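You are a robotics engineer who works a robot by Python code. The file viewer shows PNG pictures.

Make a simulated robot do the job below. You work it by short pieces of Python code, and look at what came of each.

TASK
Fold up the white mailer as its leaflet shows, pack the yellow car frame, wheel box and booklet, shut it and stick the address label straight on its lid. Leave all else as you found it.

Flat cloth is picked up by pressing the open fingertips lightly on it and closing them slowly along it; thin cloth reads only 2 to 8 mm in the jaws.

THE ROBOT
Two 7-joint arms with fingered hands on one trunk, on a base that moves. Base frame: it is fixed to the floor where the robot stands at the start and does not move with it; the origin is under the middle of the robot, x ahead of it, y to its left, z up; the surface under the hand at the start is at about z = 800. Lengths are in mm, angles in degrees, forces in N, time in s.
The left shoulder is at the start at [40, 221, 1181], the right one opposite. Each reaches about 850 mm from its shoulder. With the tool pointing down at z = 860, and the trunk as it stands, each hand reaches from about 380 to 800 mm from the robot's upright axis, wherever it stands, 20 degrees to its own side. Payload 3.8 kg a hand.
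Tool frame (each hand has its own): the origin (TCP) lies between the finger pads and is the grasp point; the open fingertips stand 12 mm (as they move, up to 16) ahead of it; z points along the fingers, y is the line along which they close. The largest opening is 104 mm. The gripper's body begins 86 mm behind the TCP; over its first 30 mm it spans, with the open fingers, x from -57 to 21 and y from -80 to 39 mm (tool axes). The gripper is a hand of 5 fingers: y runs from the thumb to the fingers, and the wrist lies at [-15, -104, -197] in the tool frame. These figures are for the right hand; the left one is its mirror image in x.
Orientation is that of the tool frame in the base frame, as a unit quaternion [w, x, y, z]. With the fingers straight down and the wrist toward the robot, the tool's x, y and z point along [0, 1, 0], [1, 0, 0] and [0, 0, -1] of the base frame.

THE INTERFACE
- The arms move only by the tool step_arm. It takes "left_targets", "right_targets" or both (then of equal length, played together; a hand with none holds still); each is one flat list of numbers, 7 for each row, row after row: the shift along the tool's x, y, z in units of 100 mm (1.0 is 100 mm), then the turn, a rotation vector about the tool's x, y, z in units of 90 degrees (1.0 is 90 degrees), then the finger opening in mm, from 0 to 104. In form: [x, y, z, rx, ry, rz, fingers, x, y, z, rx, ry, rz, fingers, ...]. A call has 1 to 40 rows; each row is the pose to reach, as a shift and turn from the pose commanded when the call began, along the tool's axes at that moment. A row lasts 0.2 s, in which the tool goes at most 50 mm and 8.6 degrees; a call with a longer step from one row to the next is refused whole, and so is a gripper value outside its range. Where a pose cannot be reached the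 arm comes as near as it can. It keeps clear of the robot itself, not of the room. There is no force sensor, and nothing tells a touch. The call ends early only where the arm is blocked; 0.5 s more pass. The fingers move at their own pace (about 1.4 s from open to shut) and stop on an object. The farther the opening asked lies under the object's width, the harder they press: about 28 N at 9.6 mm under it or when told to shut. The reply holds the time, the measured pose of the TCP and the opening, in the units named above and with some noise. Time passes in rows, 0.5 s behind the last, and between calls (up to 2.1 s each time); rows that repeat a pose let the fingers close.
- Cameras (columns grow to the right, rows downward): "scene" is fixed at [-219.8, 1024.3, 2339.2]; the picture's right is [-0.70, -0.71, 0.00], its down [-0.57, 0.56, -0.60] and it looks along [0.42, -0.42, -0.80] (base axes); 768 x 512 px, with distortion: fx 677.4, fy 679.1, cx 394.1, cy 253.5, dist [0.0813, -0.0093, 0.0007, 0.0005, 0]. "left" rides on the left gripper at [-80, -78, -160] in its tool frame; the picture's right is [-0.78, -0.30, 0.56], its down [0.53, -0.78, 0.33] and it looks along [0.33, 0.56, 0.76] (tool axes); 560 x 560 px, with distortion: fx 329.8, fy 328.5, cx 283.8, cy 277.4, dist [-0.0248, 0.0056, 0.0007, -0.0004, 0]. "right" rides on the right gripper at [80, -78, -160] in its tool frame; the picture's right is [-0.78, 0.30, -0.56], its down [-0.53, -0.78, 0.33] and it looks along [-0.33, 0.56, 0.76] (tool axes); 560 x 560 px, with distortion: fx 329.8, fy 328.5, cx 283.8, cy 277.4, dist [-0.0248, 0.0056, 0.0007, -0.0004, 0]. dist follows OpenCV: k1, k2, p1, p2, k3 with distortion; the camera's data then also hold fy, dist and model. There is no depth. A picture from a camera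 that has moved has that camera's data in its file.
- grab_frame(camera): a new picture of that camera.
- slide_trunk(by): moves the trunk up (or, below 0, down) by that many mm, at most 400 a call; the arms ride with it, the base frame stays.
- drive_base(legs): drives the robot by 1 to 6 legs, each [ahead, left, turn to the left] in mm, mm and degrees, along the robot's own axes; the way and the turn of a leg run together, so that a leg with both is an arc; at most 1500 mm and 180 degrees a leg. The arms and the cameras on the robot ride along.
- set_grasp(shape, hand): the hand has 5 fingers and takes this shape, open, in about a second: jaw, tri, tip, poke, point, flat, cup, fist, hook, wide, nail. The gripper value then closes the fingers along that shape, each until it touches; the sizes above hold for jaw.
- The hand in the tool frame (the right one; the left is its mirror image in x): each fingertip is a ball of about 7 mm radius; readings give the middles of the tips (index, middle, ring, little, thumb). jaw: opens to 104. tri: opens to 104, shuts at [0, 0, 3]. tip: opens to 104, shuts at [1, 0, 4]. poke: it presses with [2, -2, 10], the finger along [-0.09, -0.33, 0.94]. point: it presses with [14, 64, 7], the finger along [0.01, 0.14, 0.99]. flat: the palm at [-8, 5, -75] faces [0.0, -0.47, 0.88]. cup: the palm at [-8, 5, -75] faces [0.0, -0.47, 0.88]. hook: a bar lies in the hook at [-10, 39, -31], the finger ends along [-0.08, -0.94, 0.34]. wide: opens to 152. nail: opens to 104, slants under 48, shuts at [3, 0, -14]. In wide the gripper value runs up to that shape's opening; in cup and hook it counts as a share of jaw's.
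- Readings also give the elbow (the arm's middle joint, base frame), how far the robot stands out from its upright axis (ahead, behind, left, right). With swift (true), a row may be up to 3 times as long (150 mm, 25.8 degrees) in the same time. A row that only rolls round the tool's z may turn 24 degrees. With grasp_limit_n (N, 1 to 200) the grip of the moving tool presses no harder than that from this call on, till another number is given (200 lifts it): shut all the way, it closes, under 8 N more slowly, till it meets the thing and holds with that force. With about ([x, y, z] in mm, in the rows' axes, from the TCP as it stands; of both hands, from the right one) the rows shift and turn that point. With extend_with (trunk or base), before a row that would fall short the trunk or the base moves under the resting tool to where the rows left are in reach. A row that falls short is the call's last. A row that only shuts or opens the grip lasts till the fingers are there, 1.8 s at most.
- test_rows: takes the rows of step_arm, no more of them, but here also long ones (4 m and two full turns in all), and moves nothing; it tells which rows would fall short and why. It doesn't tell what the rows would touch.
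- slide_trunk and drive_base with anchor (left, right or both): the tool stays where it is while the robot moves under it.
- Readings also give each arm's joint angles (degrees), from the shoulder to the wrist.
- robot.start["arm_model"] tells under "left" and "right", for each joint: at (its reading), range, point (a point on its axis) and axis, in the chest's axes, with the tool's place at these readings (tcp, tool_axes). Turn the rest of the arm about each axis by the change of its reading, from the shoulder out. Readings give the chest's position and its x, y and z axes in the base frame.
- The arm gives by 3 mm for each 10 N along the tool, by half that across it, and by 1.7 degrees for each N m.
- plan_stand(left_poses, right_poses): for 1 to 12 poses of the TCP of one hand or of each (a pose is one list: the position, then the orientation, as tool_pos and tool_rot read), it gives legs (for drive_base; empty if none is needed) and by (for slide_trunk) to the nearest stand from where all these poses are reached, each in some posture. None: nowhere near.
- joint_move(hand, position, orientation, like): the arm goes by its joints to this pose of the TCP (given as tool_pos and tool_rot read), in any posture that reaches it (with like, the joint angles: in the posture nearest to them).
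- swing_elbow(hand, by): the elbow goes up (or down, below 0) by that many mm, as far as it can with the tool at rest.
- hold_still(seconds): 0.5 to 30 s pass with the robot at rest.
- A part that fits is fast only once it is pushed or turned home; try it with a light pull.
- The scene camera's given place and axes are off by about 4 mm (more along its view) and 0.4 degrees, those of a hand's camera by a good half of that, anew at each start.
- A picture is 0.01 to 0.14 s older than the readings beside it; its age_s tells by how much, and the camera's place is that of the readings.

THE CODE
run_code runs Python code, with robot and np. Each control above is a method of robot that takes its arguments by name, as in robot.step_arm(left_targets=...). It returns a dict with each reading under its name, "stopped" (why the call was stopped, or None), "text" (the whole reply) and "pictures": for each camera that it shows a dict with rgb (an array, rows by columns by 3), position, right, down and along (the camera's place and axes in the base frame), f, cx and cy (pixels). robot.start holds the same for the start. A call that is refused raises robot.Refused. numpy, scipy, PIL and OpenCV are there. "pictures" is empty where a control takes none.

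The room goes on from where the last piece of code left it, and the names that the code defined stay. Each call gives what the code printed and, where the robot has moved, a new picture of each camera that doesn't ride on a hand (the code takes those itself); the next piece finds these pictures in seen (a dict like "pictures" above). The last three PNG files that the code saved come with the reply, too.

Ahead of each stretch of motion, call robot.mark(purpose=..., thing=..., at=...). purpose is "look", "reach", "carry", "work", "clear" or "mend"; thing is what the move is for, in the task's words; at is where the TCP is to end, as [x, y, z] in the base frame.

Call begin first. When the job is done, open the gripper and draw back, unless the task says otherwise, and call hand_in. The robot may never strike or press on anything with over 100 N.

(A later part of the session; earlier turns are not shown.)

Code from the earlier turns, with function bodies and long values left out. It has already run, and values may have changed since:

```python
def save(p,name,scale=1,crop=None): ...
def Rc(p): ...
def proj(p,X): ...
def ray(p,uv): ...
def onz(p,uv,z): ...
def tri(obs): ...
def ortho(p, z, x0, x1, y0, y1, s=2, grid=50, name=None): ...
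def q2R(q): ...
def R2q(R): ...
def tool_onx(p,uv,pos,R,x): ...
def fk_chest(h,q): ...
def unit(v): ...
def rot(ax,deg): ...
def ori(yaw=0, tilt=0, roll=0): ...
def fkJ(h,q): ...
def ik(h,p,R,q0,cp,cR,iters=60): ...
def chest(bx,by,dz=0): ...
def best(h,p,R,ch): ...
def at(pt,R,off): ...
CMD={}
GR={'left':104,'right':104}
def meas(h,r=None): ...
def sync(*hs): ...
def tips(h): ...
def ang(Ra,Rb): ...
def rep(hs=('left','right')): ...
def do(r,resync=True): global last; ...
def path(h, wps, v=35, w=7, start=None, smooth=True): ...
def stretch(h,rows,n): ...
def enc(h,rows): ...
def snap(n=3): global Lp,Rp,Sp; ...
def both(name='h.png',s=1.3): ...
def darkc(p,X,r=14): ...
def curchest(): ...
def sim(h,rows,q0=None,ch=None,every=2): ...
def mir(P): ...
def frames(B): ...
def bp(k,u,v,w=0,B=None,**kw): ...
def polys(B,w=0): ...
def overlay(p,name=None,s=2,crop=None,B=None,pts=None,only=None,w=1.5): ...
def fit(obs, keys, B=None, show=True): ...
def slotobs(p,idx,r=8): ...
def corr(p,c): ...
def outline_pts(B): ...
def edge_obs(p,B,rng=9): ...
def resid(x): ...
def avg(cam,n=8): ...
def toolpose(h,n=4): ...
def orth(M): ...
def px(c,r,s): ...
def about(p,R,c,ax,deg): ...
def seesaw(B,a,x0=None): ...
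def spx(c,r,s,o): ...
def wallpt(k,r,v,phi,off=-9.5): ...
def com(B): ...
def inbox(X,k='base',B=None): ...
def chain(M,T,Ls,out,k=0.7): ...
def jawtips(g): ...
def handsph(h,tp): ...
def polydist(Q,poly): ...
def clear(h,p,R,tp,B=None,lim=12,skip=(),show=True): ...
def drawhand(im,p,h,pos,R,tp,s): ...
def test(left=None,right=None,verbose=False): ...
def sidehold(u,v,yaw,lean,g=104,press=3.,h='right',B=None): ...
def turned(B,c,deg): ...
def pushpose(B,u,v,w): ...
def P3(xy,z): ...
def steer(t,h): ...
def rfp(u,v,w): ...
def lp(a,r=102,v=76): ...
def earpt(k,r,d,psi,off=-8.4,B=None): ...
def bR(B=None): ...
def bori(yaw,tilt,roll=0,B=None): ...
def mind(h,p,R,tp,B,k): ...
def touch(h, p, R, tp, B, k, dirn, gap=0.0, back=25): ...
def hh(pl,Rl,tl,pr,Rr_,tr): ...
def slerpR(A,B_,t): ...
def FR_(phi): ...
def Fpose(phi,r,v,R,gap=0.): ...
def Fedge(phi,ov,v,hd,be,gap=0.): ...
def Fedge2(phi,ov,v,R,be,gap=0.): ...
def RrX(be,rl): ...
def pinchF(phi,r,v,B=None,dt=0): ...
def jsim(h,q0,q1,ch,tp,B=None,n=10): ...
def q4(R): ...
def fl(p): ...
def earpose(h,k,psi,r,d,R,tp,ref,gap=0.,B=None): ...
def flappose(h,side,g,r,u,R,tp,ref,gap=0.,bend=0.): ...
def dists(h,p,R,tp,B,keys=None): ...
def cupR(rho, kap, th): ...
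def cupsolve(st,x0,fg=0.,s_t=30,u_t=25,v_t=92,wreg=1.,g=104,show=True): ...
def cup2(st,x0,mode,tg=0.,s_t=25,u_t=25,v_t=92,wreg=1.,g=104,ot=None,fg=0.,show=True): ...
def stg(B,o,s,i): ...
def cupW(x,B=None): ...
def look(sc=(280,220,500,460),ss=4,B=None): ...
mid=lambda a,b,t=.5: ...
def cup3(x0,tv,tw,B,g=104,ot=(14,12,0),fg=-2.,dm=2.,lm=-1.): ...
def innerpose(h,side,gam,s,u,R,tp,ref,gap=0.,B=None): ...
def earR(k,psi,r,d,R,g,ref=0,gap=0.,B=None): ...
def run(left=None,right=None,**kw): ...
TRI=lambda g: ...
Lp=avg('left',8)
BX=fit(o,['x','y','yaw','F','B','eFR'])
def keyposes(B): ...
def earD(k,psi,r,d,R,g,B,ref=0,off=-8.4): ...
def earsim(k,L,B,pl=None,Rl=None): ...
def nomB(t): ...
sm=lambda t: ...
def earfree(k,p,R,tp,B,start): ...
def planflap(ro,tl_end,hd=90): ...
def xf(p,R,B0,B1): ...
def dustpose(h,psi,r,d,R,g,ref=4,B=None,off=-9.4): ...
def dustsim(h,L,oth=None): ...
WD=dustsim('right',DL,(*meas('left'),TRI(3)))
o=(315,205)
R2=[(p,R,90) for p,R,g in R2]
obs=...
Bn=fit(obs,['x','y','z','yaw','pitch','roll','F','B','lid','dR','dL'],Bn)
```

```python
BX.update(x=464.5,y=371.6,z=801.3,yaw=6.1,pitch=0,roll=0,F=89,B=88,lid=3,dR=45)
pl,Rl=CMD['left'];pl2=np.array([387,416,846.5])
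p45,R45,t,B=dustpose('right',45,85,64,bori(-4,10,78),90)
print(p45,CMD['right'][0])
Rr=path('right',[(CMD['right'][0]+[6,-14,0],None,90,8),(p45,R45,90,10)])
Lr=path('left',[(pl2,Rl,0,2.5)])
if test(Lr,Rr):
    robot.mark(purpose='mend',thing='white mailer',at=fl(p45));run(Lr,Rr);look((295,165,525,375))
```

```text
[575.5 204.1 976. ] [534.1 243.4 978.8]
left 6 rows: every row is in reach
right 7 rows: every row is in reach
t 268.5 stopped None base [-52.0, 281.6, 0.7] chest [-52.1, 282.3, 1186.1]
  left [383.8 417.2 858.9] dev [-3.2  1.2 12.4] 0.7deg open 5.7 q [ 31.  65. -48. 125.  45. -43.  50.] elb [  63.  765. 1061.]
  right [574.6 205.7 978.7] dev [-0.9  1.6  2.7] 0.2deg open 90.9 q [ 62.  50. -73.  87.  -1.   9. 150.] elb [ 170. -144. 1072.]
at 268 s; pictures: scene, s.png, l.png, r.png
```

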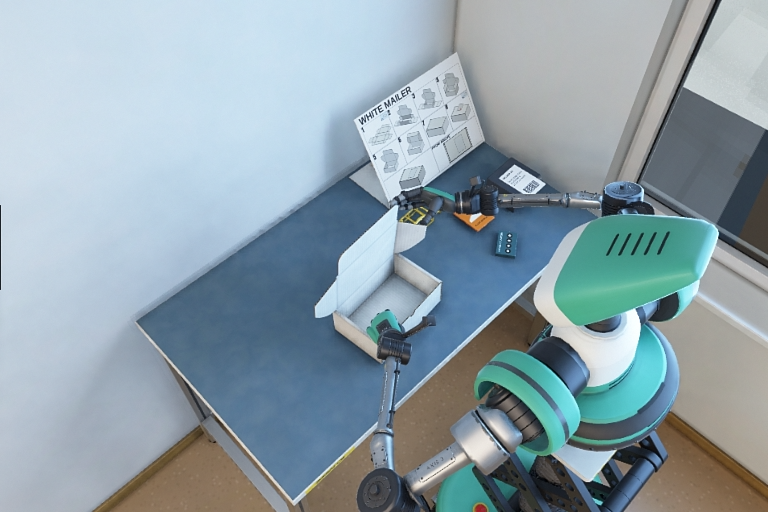

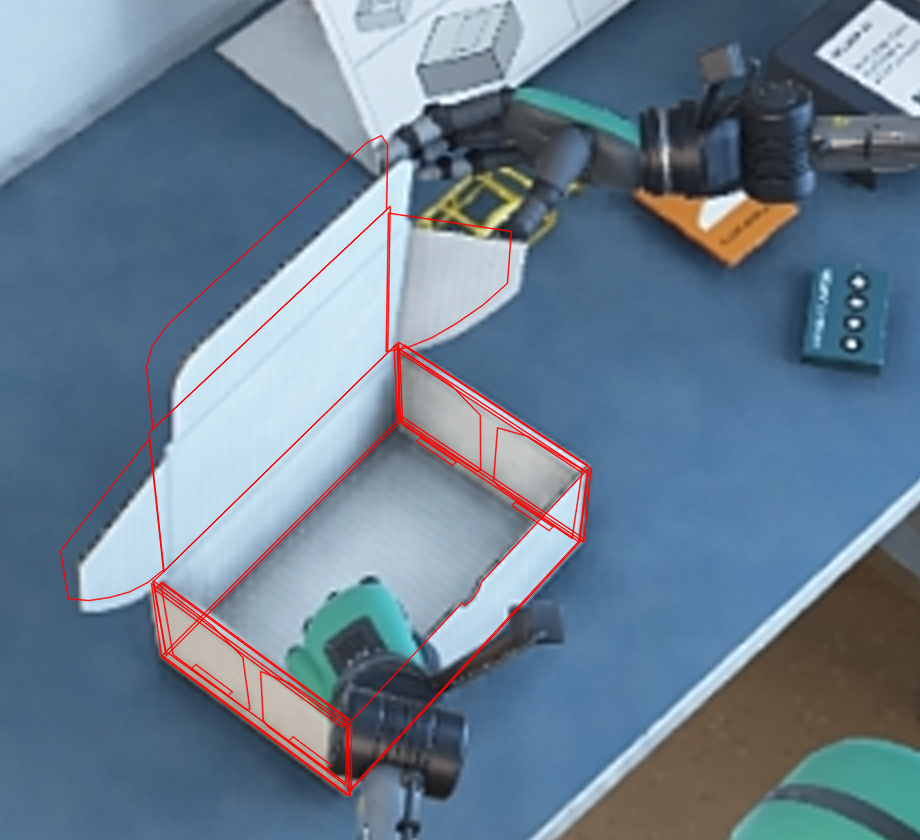

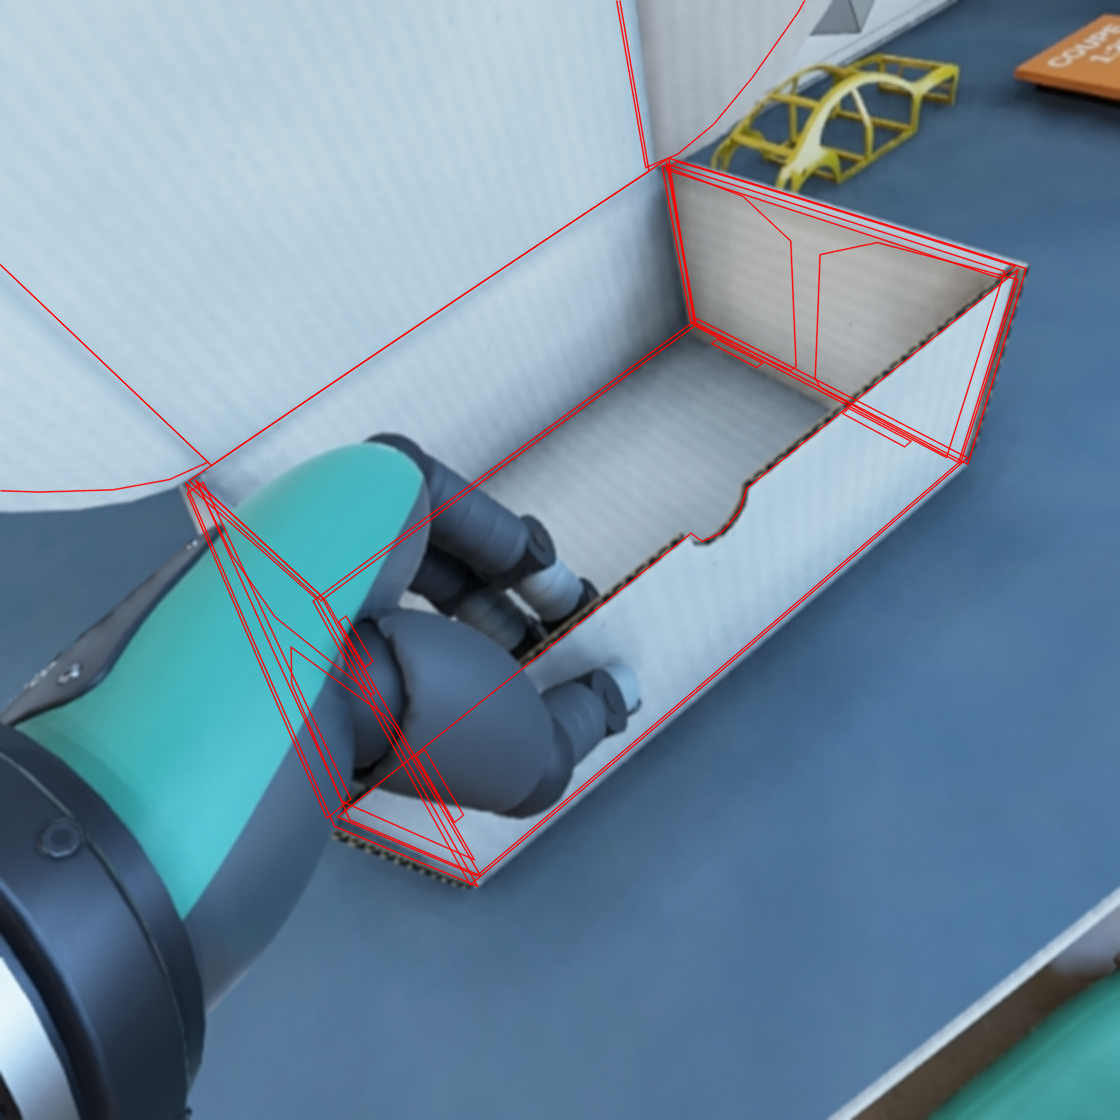

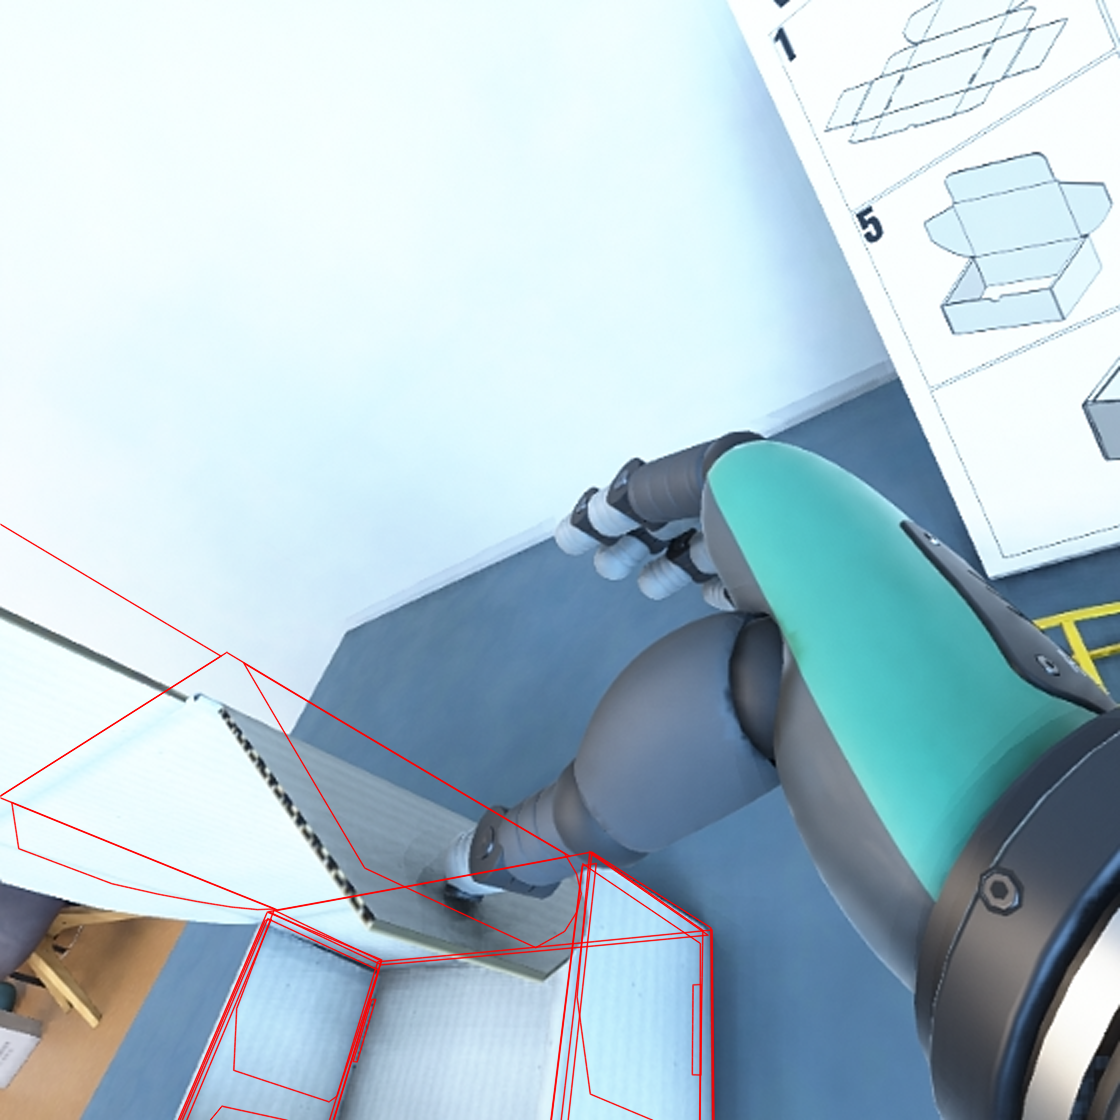

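```python
o=(295,165)
obs=[(Sp,'dR',(289.5,-190.5),spx(526,242,4,o)),(Sp,'dR',(235.5,-190.5),spx(519,291,4,o)),(Sp,'dL',(289.5,190.5),spx(80,568,4,o)),(Sp,'dL',(235.5,190.5),spx(81,610,4,o)),(Sp,'dR',(316.5,-111.5),spx(410,228,4,o)),(Sp,'base',(-81,125.5,-1),spx(349,797,4,o)),(Sp,'base',(81,125.5,-1),spx(160,658,4,o)),(Sp,'base',(-81,-125.5,-1),spx(584,541,4,o)),
(Lp,'F',(-167.5,10),px(684,537,2)),(Lp,'F',(-167.5,-10),px(747,485,2)),(Lp,'oR',(-81,-212.5),px(1027,267,2)),(Lp,'base',(-81,-125.5,-1),px(968,462,2)),(Lp,'base',(-81,125.5,-1),px(476,887,2)),(Lp,'iR',(74,-305),px(689,335,2)),
(Rp,'dR',(316.5,-111.5),px(221,710,2)),(Rp,'dR',(289.5,-190.5),px(372,924,2)),(Rp,'dR',(235.5,-190.5),px(543,978,2))]
Bn=fit(obs,['x','y','yaw','F','B','lid','dR']);BX.update(Bn)
print(inbox(tips('right'),'dR').round(1)[4],inbox(tips('right'))[4].round(1))
```

```text
{'x': 464.6, 'y': 372.6, 'yaw': 6.5, 'F': 90.1, 'B': 92.2, 'lid': 2.7, 'dR': 42.5} res [-0.2 -0.4 -0.6 -0.5 -0.8 -0.6 -0.4 -0.  -1.  -0.7 -0.3  0.7 -0.6  0.4 -0.  -0.3  2.2 -2.  -1.6  1.5 -1.1 -1.   0.  -0.4 -1.7  3.4  0.9 -3.3 -1.2 -1.5 -1.
  0.3  2.8  0.8]
[ 257.3 -169.3  -13. ] [  38.9 -162.9  174.8]
at 268 s; pictures: none, as the robot has not moved
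```

```python
def dustplan(h,L,hd=0):
    W=[];s=1 if h=='right' else -1
    for psi,Bb,lid,d,g,tl in L:
        R=bori(s*hd,tl,s*78);p,R,t,B=dustpose(h,psi,87,d,R,g,B={**BX,'B':Bb,'lid':lid});W.append((p,R,g))
        print(psi,inbox(p).round(),clear(h,p,R,t,B,lim=15,show=False))
    return W
WD=dustplan('right',[(55,92.2,2.7,61,90,10),(70,92,2,62,90,10),(90,90.5,1,63,90,9),(115,87.5,0,62,90,7),(140,85.5,-1,59,66,5),(158,85.5,-1,57,40,3),(174,86,0,55,12,2)],-3)
R2=path('right',[(*w,10) for w in WD[:4]])
if test(None,R2):
    robot.mark(purpose='work',thing='right dust flap of the lid',at=fl(R2[-1][0]));run(None,R2)
    BX.update(dR=115,B=87.5,lid=0);look((295,165,525,375))
```

```text
55 [  75. -168.  173.] {'dR': ('thumb3', 0)}
70 [  66. -156.  173.] {'dR': ('thumb3', 0)}
90 [  64. -134.  176.] {'dR': ('thumb3', 0)}
115 [  78. -105.  179.] {'dR': ('thumb3', 0)}
140 [ 89. -80. 180.] {'dR': ('thumb3', 0)}
158 [ 92. -68. 178.] {'dR': ('thumb3', 0)}
174 [ 90. -61. 176.] {'lid': ('index3', 3), 'dR': ('thumb3', 0)}
right 9 rows: every row is in reach
t 270.7 stopped None base [-52.0, 281.6, 0.7] chest [-52.1, 281.9, 1186.1]
  left [384.1 416.9 858.9] dev [-2.9  0.9 12.4] 0.8deg open 5.7 q [ 31.  65. -48. 125.  45. -43.  51.] elb [  63.  765. 1061.]
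  right [553.5 277.9 981.2] dev [-0.5  1.1  0.6] 0.3deg open 91.1 q [ 65.  45. -78.  90.   0.   4. 149.] elb [ 192. -121. 1071.]
at 271 s; pictures: scene, s.png, l.png, r.png
```

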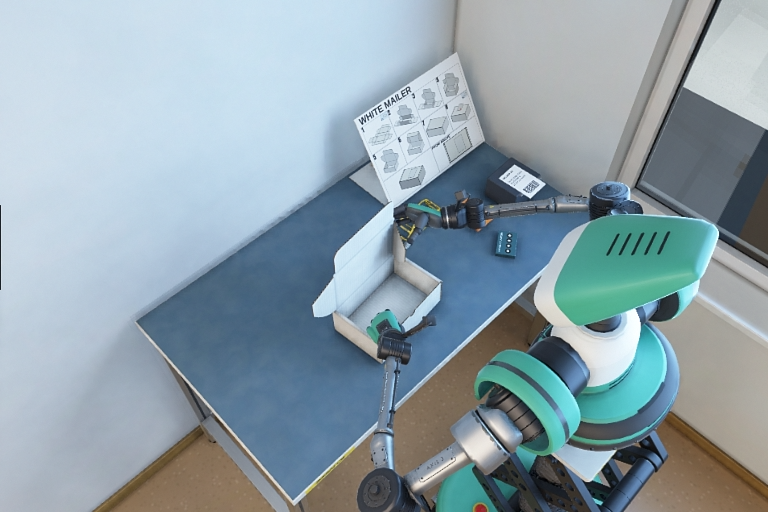

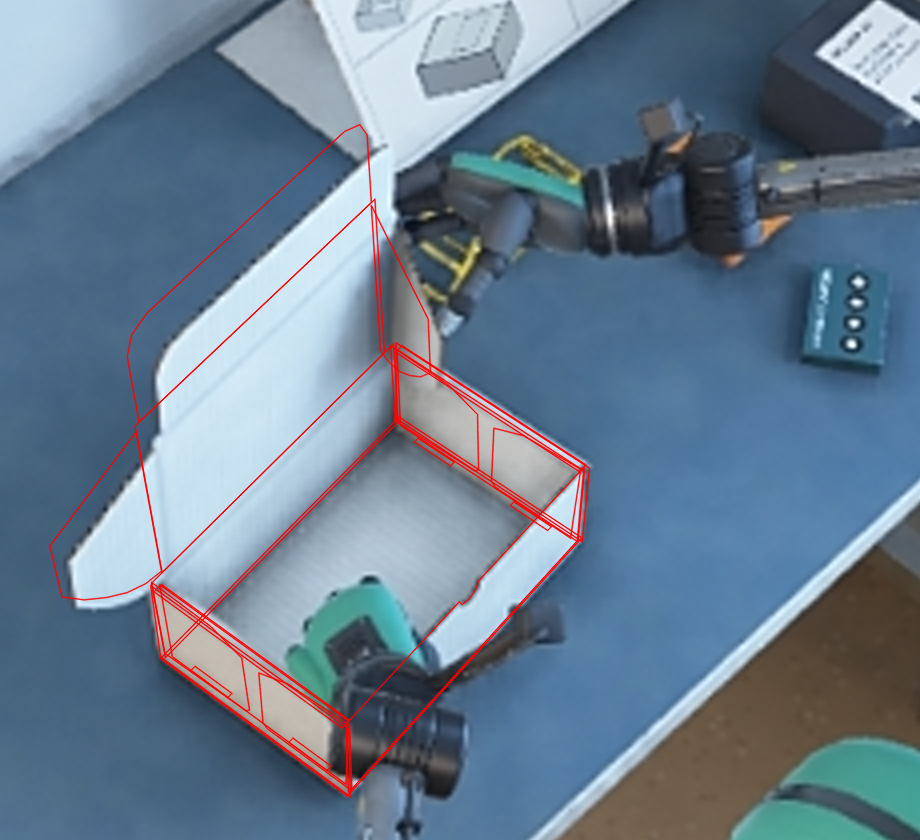

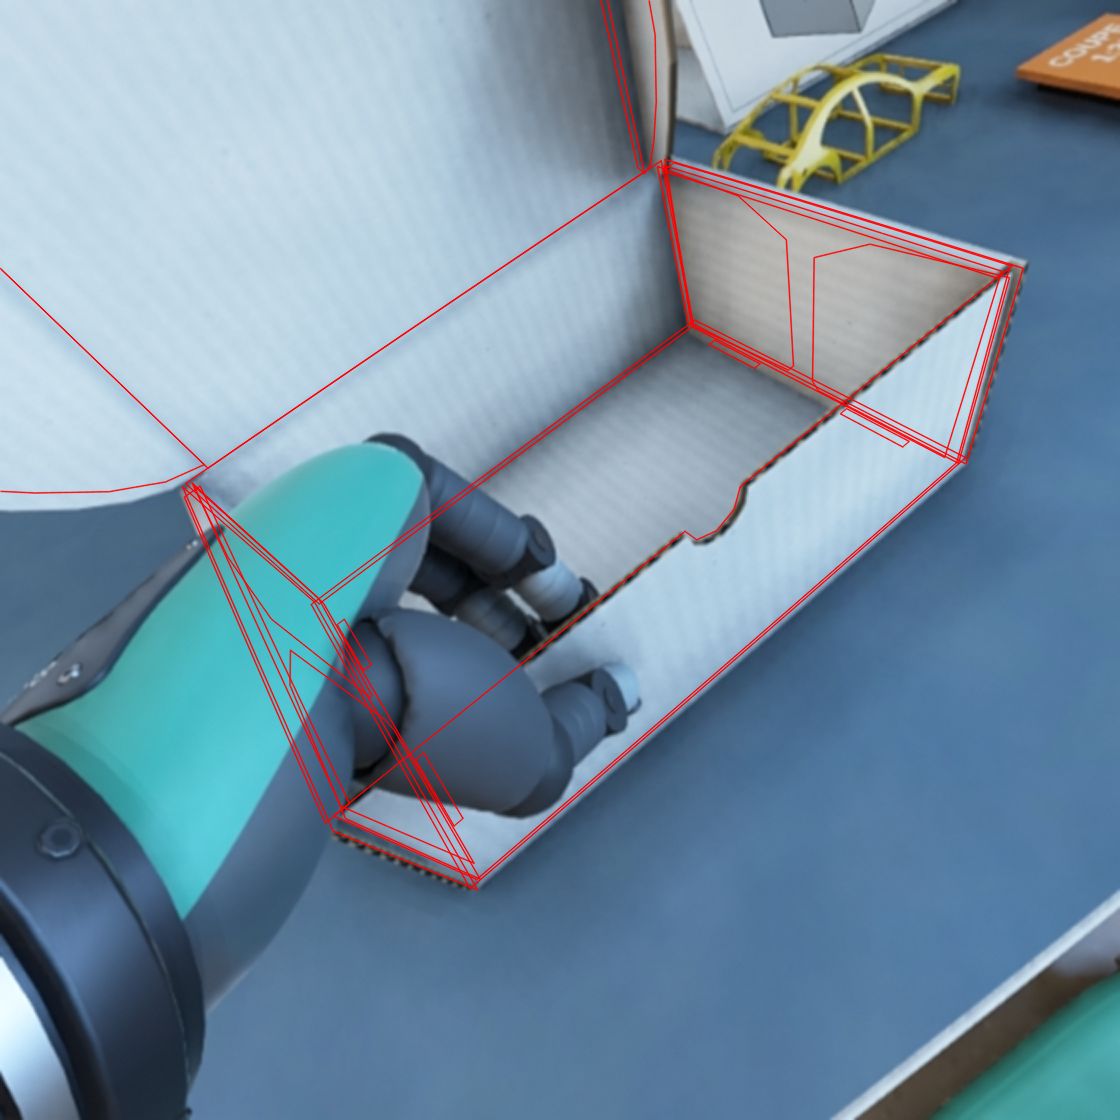

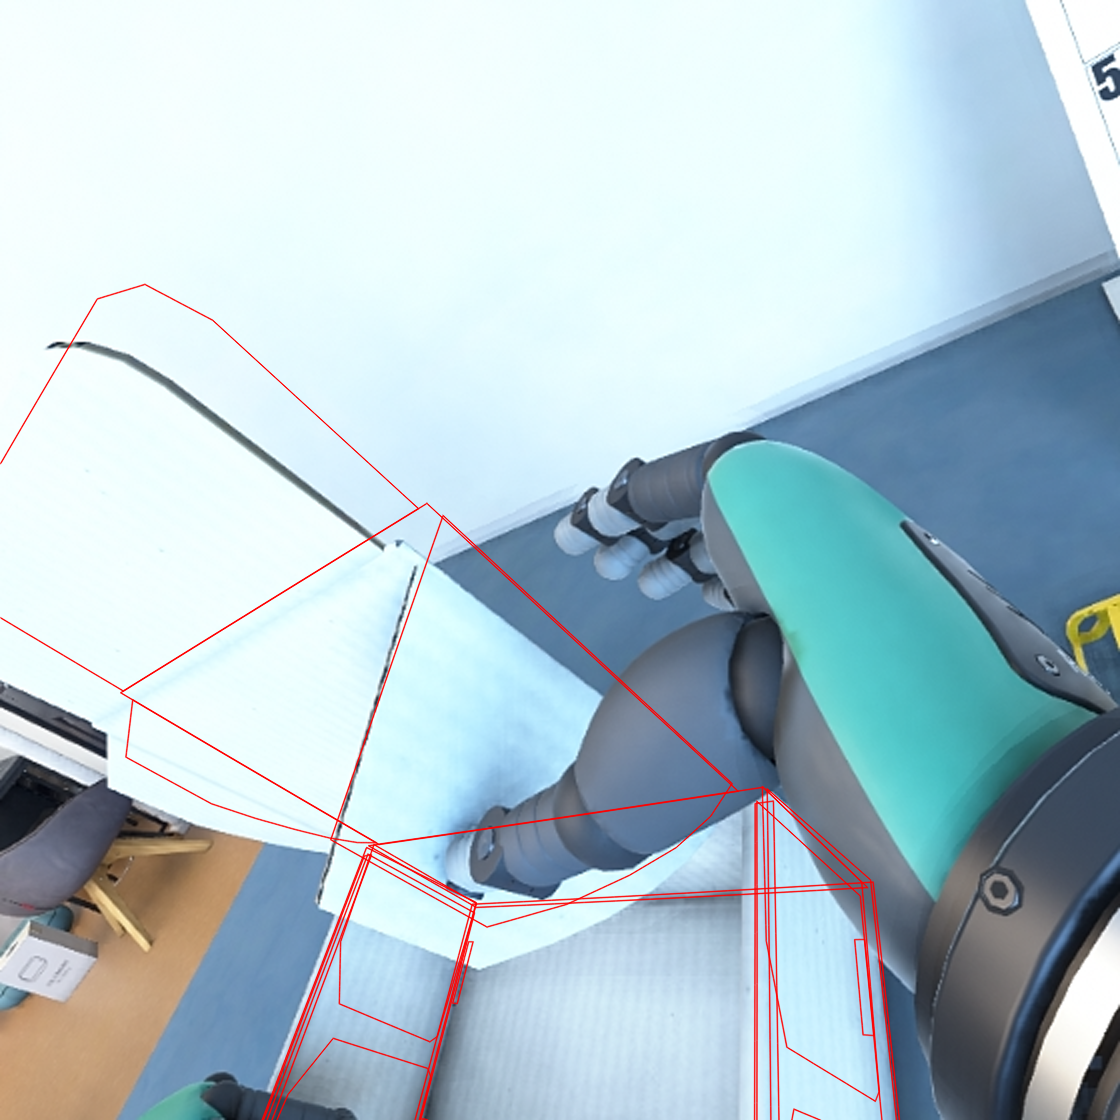

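```python
R2=path('right',[(*w,9) for w in WD[4:]])
gs=np.linspace(90,10,len(R2)+1)[1:];R2=[(p,R,g) for (p,R,_),g in zip(R2,gs)]
print([(inbox(p).round(),round(g)) for p,R,g in R2])
R2=[(p+bR()@[-3,0,0],R,g) for p,R,g in R2];R2+=[R2[-1]]*2
if test(None,R2):
    robot.mark(purpose='work',thing='right dust flap of the lid',at=fl(R2[-1][0]));run(None,R2)
    BX.update(dR=174,B=87,lid=0);look((295,165,525,375));print(inbox(tips('right'),'lid').round(1))
```

```text
[(array([ 81., -98., 179.]), 77), (array([ 85., -91., 180.]), 63), (array([ 88., -84., 180.]), 50), (array([ 90., -76., 179.]), 37), (array([ 91., -69., 178.]), 23), (array([ 90., -61., 176.]), 10)]
right 8 rows: every row is in reach
t 272.8 stopped None base [-52.0, 281.7, 0.7] chest [-52.1, 282.2, 1186.1]
  left [384.2 416.9 858.9] dev [-2.8  0.9 12.4] 0.8deg open 5.6 q [ 31.  65. -48. 125.  45. -43.  51.] elb [  61.  760. 1060.]
  right [557.3 322.  977.7] dev [-0.3  0.7  0.1] 0.2deg open 34.1 q [ 71.  38. -84.  83.   2.   8. 151.] elb [ 219.  -89. 1078.]
[[262.6 -57.7 -18.6]
 [245.3 -61.9 -21.1]
 [229.6 -68.3 -18.2]
 [218.3 -82.5 -17.9]
 [254.7 -56.1  26.7]]
at 273 s; pictures: scene, s.png, l.png, r.png
```

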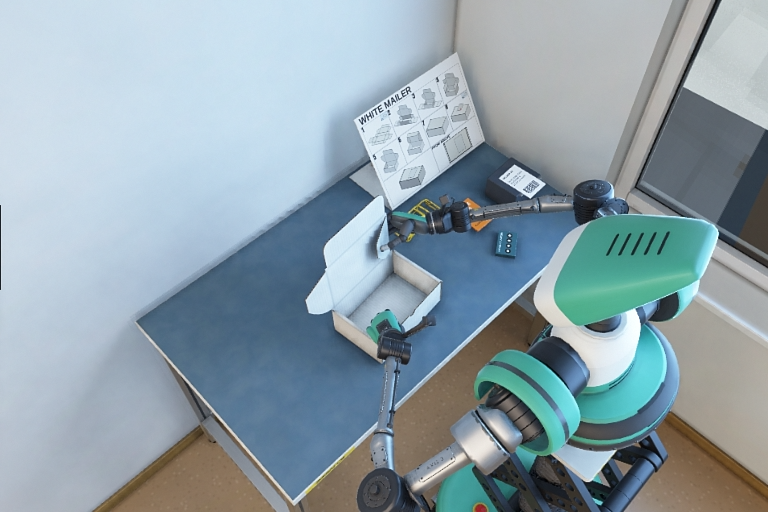

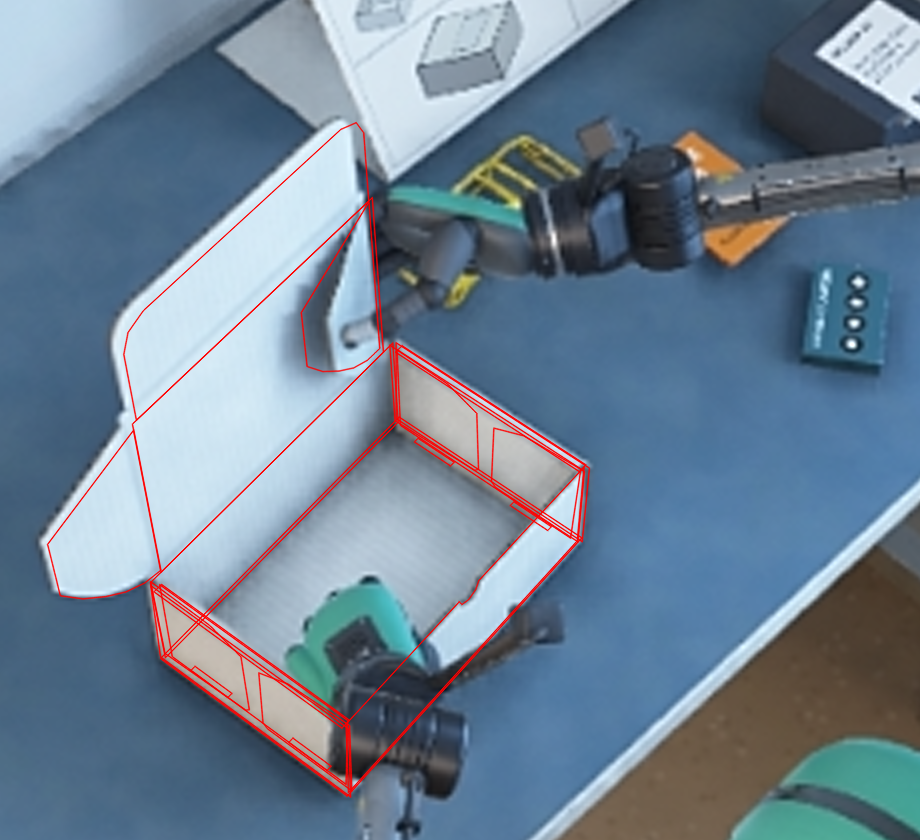

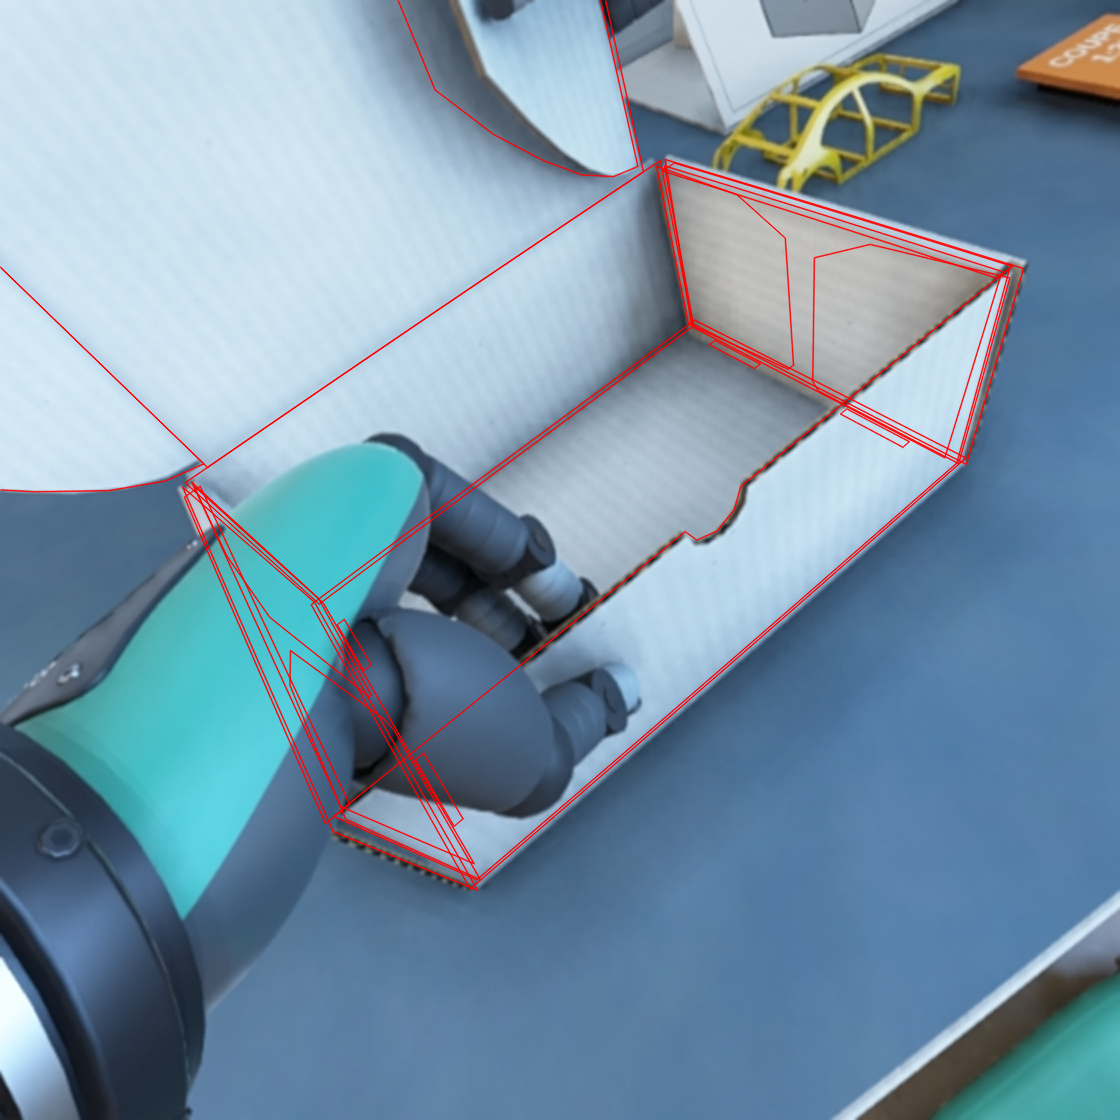

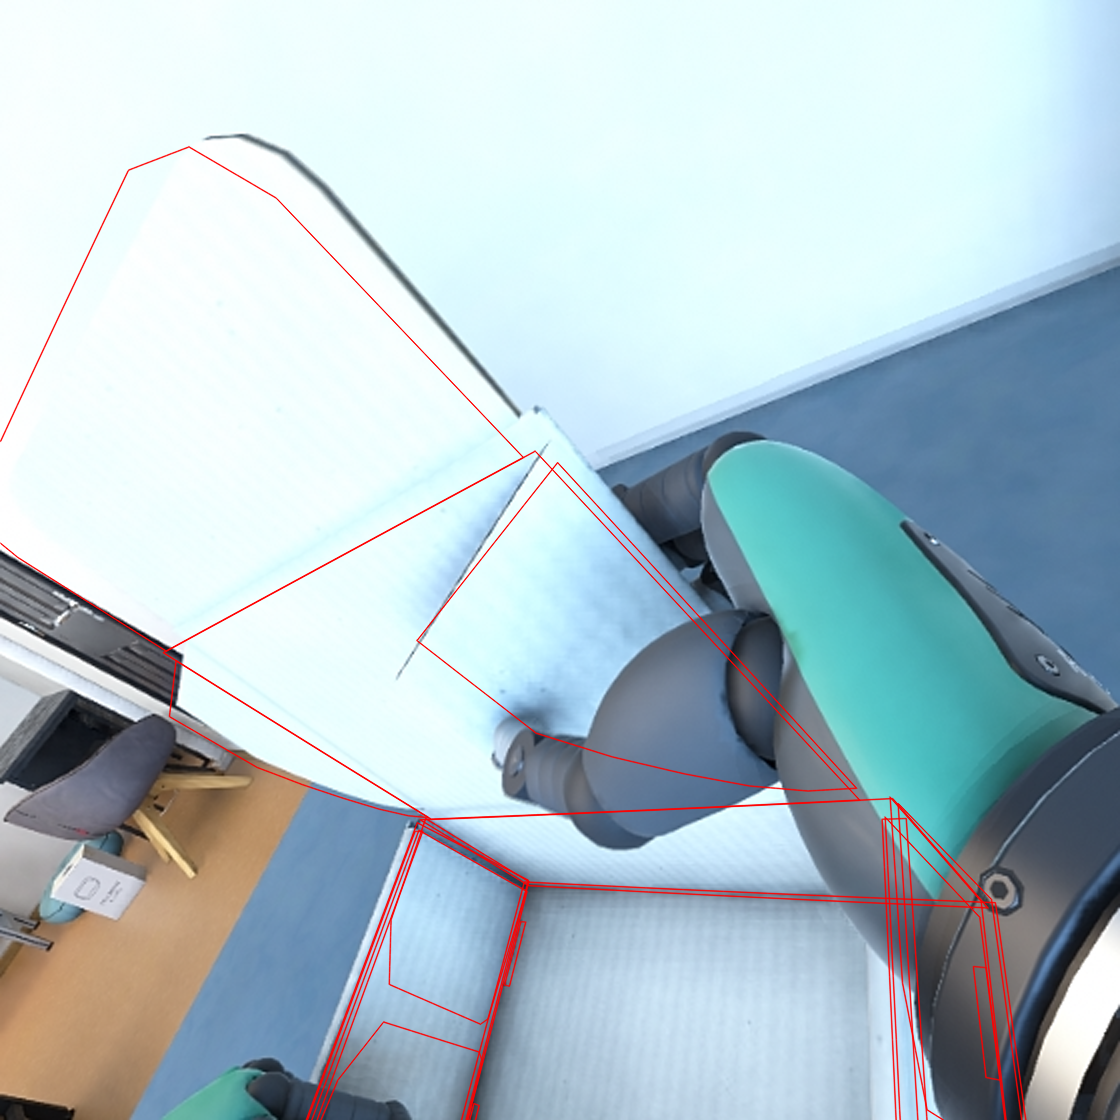

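```python
p,R=CMD['right']
run(None,[(p+bR()@[k*1.0,0,0],R,0) for k in (1,2,3,4)]);print(inbox(tips('right'),'lid').round(1))
```

```text
t 275.2 stopped None base [-52.0, 281.6, 0.7] chest [-52.0, 282.1, 1186.1]
  left [384.3 416.8 858.8] dev [-2.7  0.8 12.3] 0.8deg open 5.6 q [ 31.  65. -48. 125.  45. -43.  51.] elb [  61.  760. 1060.]
  right [561.4 320.9 979.2] dev [-0.2 -0.8  1.6] 0.4deg open 8.4 q [ 71.  37. -84.  82.   2.   8. 151.] elb [ 223.  -86. 1082.]
[[263.3 -58.1 -10. ]
 [246.2 -62.6 -12.3]
 [232.4 -69.  -12.1]
 [219.  -84.5 -11. ]
 [258.1 -60.5   8.5]]
at 275 s; pictures: scene
```

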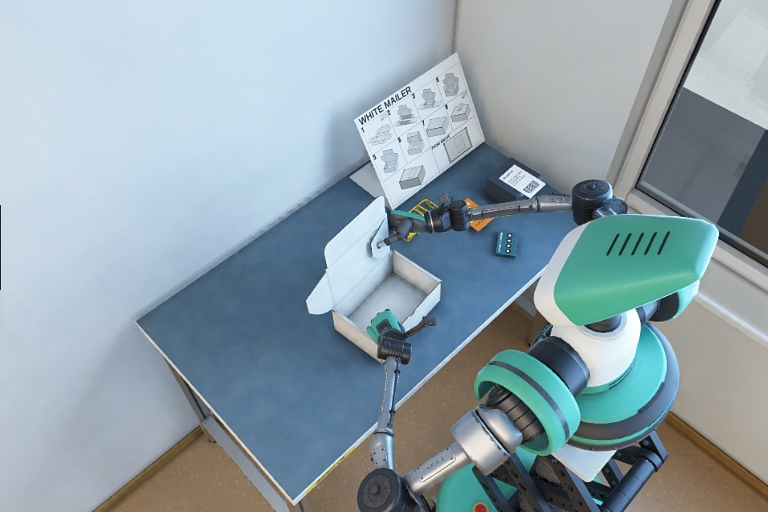

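```python
BX.update(dR=92,B=87,lid=0)
pr,Rr0=CMD['right'];Ra=bori(5,3,3);pa=bp('base',8,-12,12.7)
W=[(pr+bR()@[-4,-4,0],Rr0,70,5),(bp('base',76,-100,178),bori(-3,6,78),80,20),(bp('base',60,-146,176),bori(-3,6,72),60,28),(bp('base',-10,-160,168),slerpR(Rr0,Ra,.3),40,32),(bp('base',-45,-125,150),slerpR(Rr0,Ra,.58),40,32),(bp('base',-25,-45,110),slerpR(Rr0,Ra,.9),40,32),(pa+[0,0,22],Ra,40,30),(pa+[0,0,2],Ra,40,12),(pa+[0,0,-9],Ra,40,6)]
Rr=path('right',W,w=8)
for p,R,g in Rr: print(inbox(p).round(),g,clear('right',p,R,jawtips(g),lim=15,show=False),hh(*meas('left'),TRI(3),p,R,jawtips(g)))
test(None,Rr);sim('right',Rr,every=3);
```

```text
[ 87. -65. 176.] 70 {'dR': ('thumb2', -12)} (141, 'index1', 'thumb3')
[ 82. -80. 177.] 80 {'dR': ('thumb2', -10)} (146, 'index1', 'thumb3')
[ 77. -98. 178.] 80 {'dR': ('thumb2', -8)} (156, 'index1', 'thumb3')
[  68. -123.  177.] 60 {'lid': ('index3', 12), 'dR': ('thumb3', -4)} (178, 'index1', 'thumb3')
[  58. -146.  176.] 40 {} (199, 'index1', 'thumb3')
[  28. -152.  172.] 40 {} (195, 'index1', 'thumb3')
[  -2. -158.  169.] 40 {} (197, 'index1', 'thumb3')
[ -19. -151.  163.] 40 {} (188, 'index1', 'thumb3')
[ -32. -138.  157.] 40 {} (175, 'index1', 'thumb3')
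[ -44. -126.  150.] 40 {'dR': ('index2', 14)} (160, 'index1', 'index3')
[ -39. -101.  138.] 40 {'dR': ('index1', -3)} (133, 'index1', 'index3')
[-33. -76. 125.] 40 {'dR': ('ring2', -8)} (103, 'camera', 'camera')
[-26. -50. 113.] 40 {'dR': ('little1', -7)} (59, 'camera', 'camera')
[-17. -37.  91.] 40 {'dR': ('palm', 4)} (38, 'camera', 'camera')
[ -6. -26.  67.] 40 {} (32, 'camera', 'camera')
[  5. -15.  42.] 40 {} (35, 'palm', 'camera')
[  8. -12.  27.] 40 {'base': ('thumb3', 14)} (18, 'palm', 'camera')
[  8. -12.  16.] 40 {'base': ('thumb3', 2), 'B': ('ring1', 15), 'table': ('thumb3', 5)} (10, 'palm', 'camera')
[  8. -12.   9.] 40 {'base': ('thumb3', -4), 'B': ('ring1', 14), 'table': ('thumb3', -1)} (6, 'palm', 'camera')
[  8. -12.   4.] 40 {'base': ('thumb3', -9), 'B': ('ring1', 14), 'table': ('thumb3', -7)} (3, 'palm', 'camera')
right 20 rows: every row is in reach
   0 p [559. 318. 978.] e0 m33 [ 74.  38. -88.  82.  15.   8. 139.] elb [ 222.  -92. 1089.] wr [ 459.  119. 1003.]
   3 p [546. 258. 978.] e0 m50 [ 75.  49. -90.  92.  32.   6. 122.] elb [ 192. -137. 1104.] wr [ 433.   68. 1012.]
   6 p [481. 215. 970.] e0 m25 [ 105.   58. -122.  108.   35.    1.  119.] elb [ 166. -173. 1196.] wr [ 382.   35. 1059.]
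   9 p [435. 243. 952.] e0 m23 [  98.   58. -107.  121.   48.  -31.   91.] elb [ 172. -169. 1179.] wr [ 337.  105. 1098.]
   12 p [444. 319. 914.] e0 m34 [ 86.  33. -94. 110.  41. -62.  84.] elb [ 248.  -70. 1137.] wr [ 340.  244. 1097.]
   15 p [471. 358. 844.] e0 m41 [ 76.  18. -92.  93.  33. -66.  77.] elb [ 260.   -0. 1086.] wr [ 364.  308. 1034.]
   18 p [474. 362. 811.] e0 m39 [ 69.  16. -88.  88.  27. -65.  74.] elb [ 248.   11. 1052.] wr [ 366.  314. 1001.]
   19 p [474. 362. 805.] e0 m39 [ 67.  16. -87.  87.  26. -65.  73.] elb [ 245.   12. 1045.] wr [366. 314. 995.]
at 275 s; pictures: scene
```

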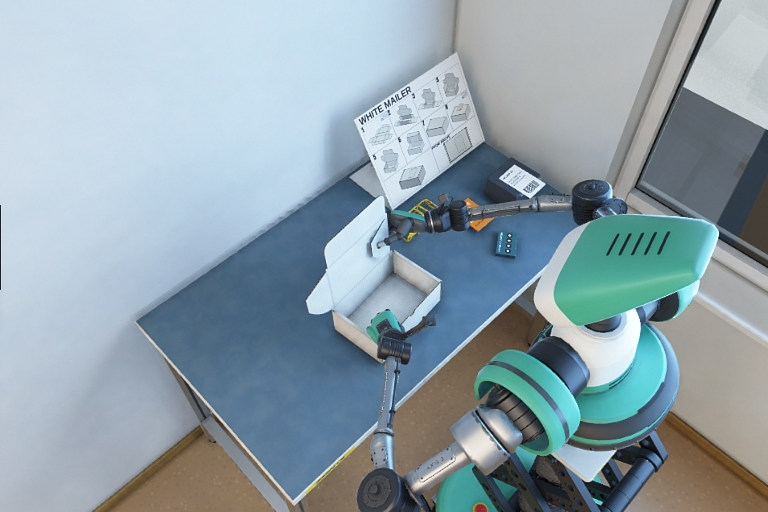

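```python
W=[(pr+bR()@[-4,-4,0],Rr0,70,5),(bp('base',76,-100,178),bori(-3,6,78),80,20),(bp('base',60,-146,176),bori(-3,6,72),60,28),(bp('base',-10,-160,168),slerpR(Rr0,Ra,.3),40,32),(bp('base',-62,-128,150),slerpR(Rr0,Ra,.58),40,32)]
Rr=path('right',W,w=8)
plm,Rlm=meas('left');pl,Rl=CMD['left']
RL1=bori(3,10,-78)
Lr=[(pl,Rl,0)]*3+[(plm+[0,0,-4],Rl,0),(plm+[-1,0,0],Rl,36),(plm+[-2,0,6],Rl,36)]
Lr+=path('left',[(plm+[-3,2,48],Rl,36,22),(bp('base',-75,135,140),slerpR(Rl,RL1,.2),36,30)],start=Lr[-1][:2])
print(len(Lr),len(Rr))
if test(Lr,Rr):
    robot.mark(purpose='clear',thing='right dust flap and front wall of the white mailer',at=fl(Rr[-1][0]))
    run(Lr,Rr,pad=True)
    do(robot.set_grasp(shape='jaw',hand='left'),False);GR['left']=104
    look((295,165,525,375))
```

```text
11 10
left 11 rows: every row is in reach
right 10 rows: every row is in reach
t 278.5 stopped None base [-52.0, 281.6, 0.7] chest [-48.2, 282.5, 1186.3]
  left [372.6 498.6 939.7] dev [-2.2  0.4 -1.6] 0.2deg open 34.6 q [ 30.  95. -44. 130.  81. -19.  40.] elb [   2.  801. 1195.]
  right [416.  238.5 952.7] dev [-1.4  0.1  1.4] 0.4deg open 39.0 q [ 131.   46. -144.  125.   22.  -19.  135.] elb [ 183. -136. 1288.]
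at 279 s; pictures: scene, s.png, l.png, r.png
```

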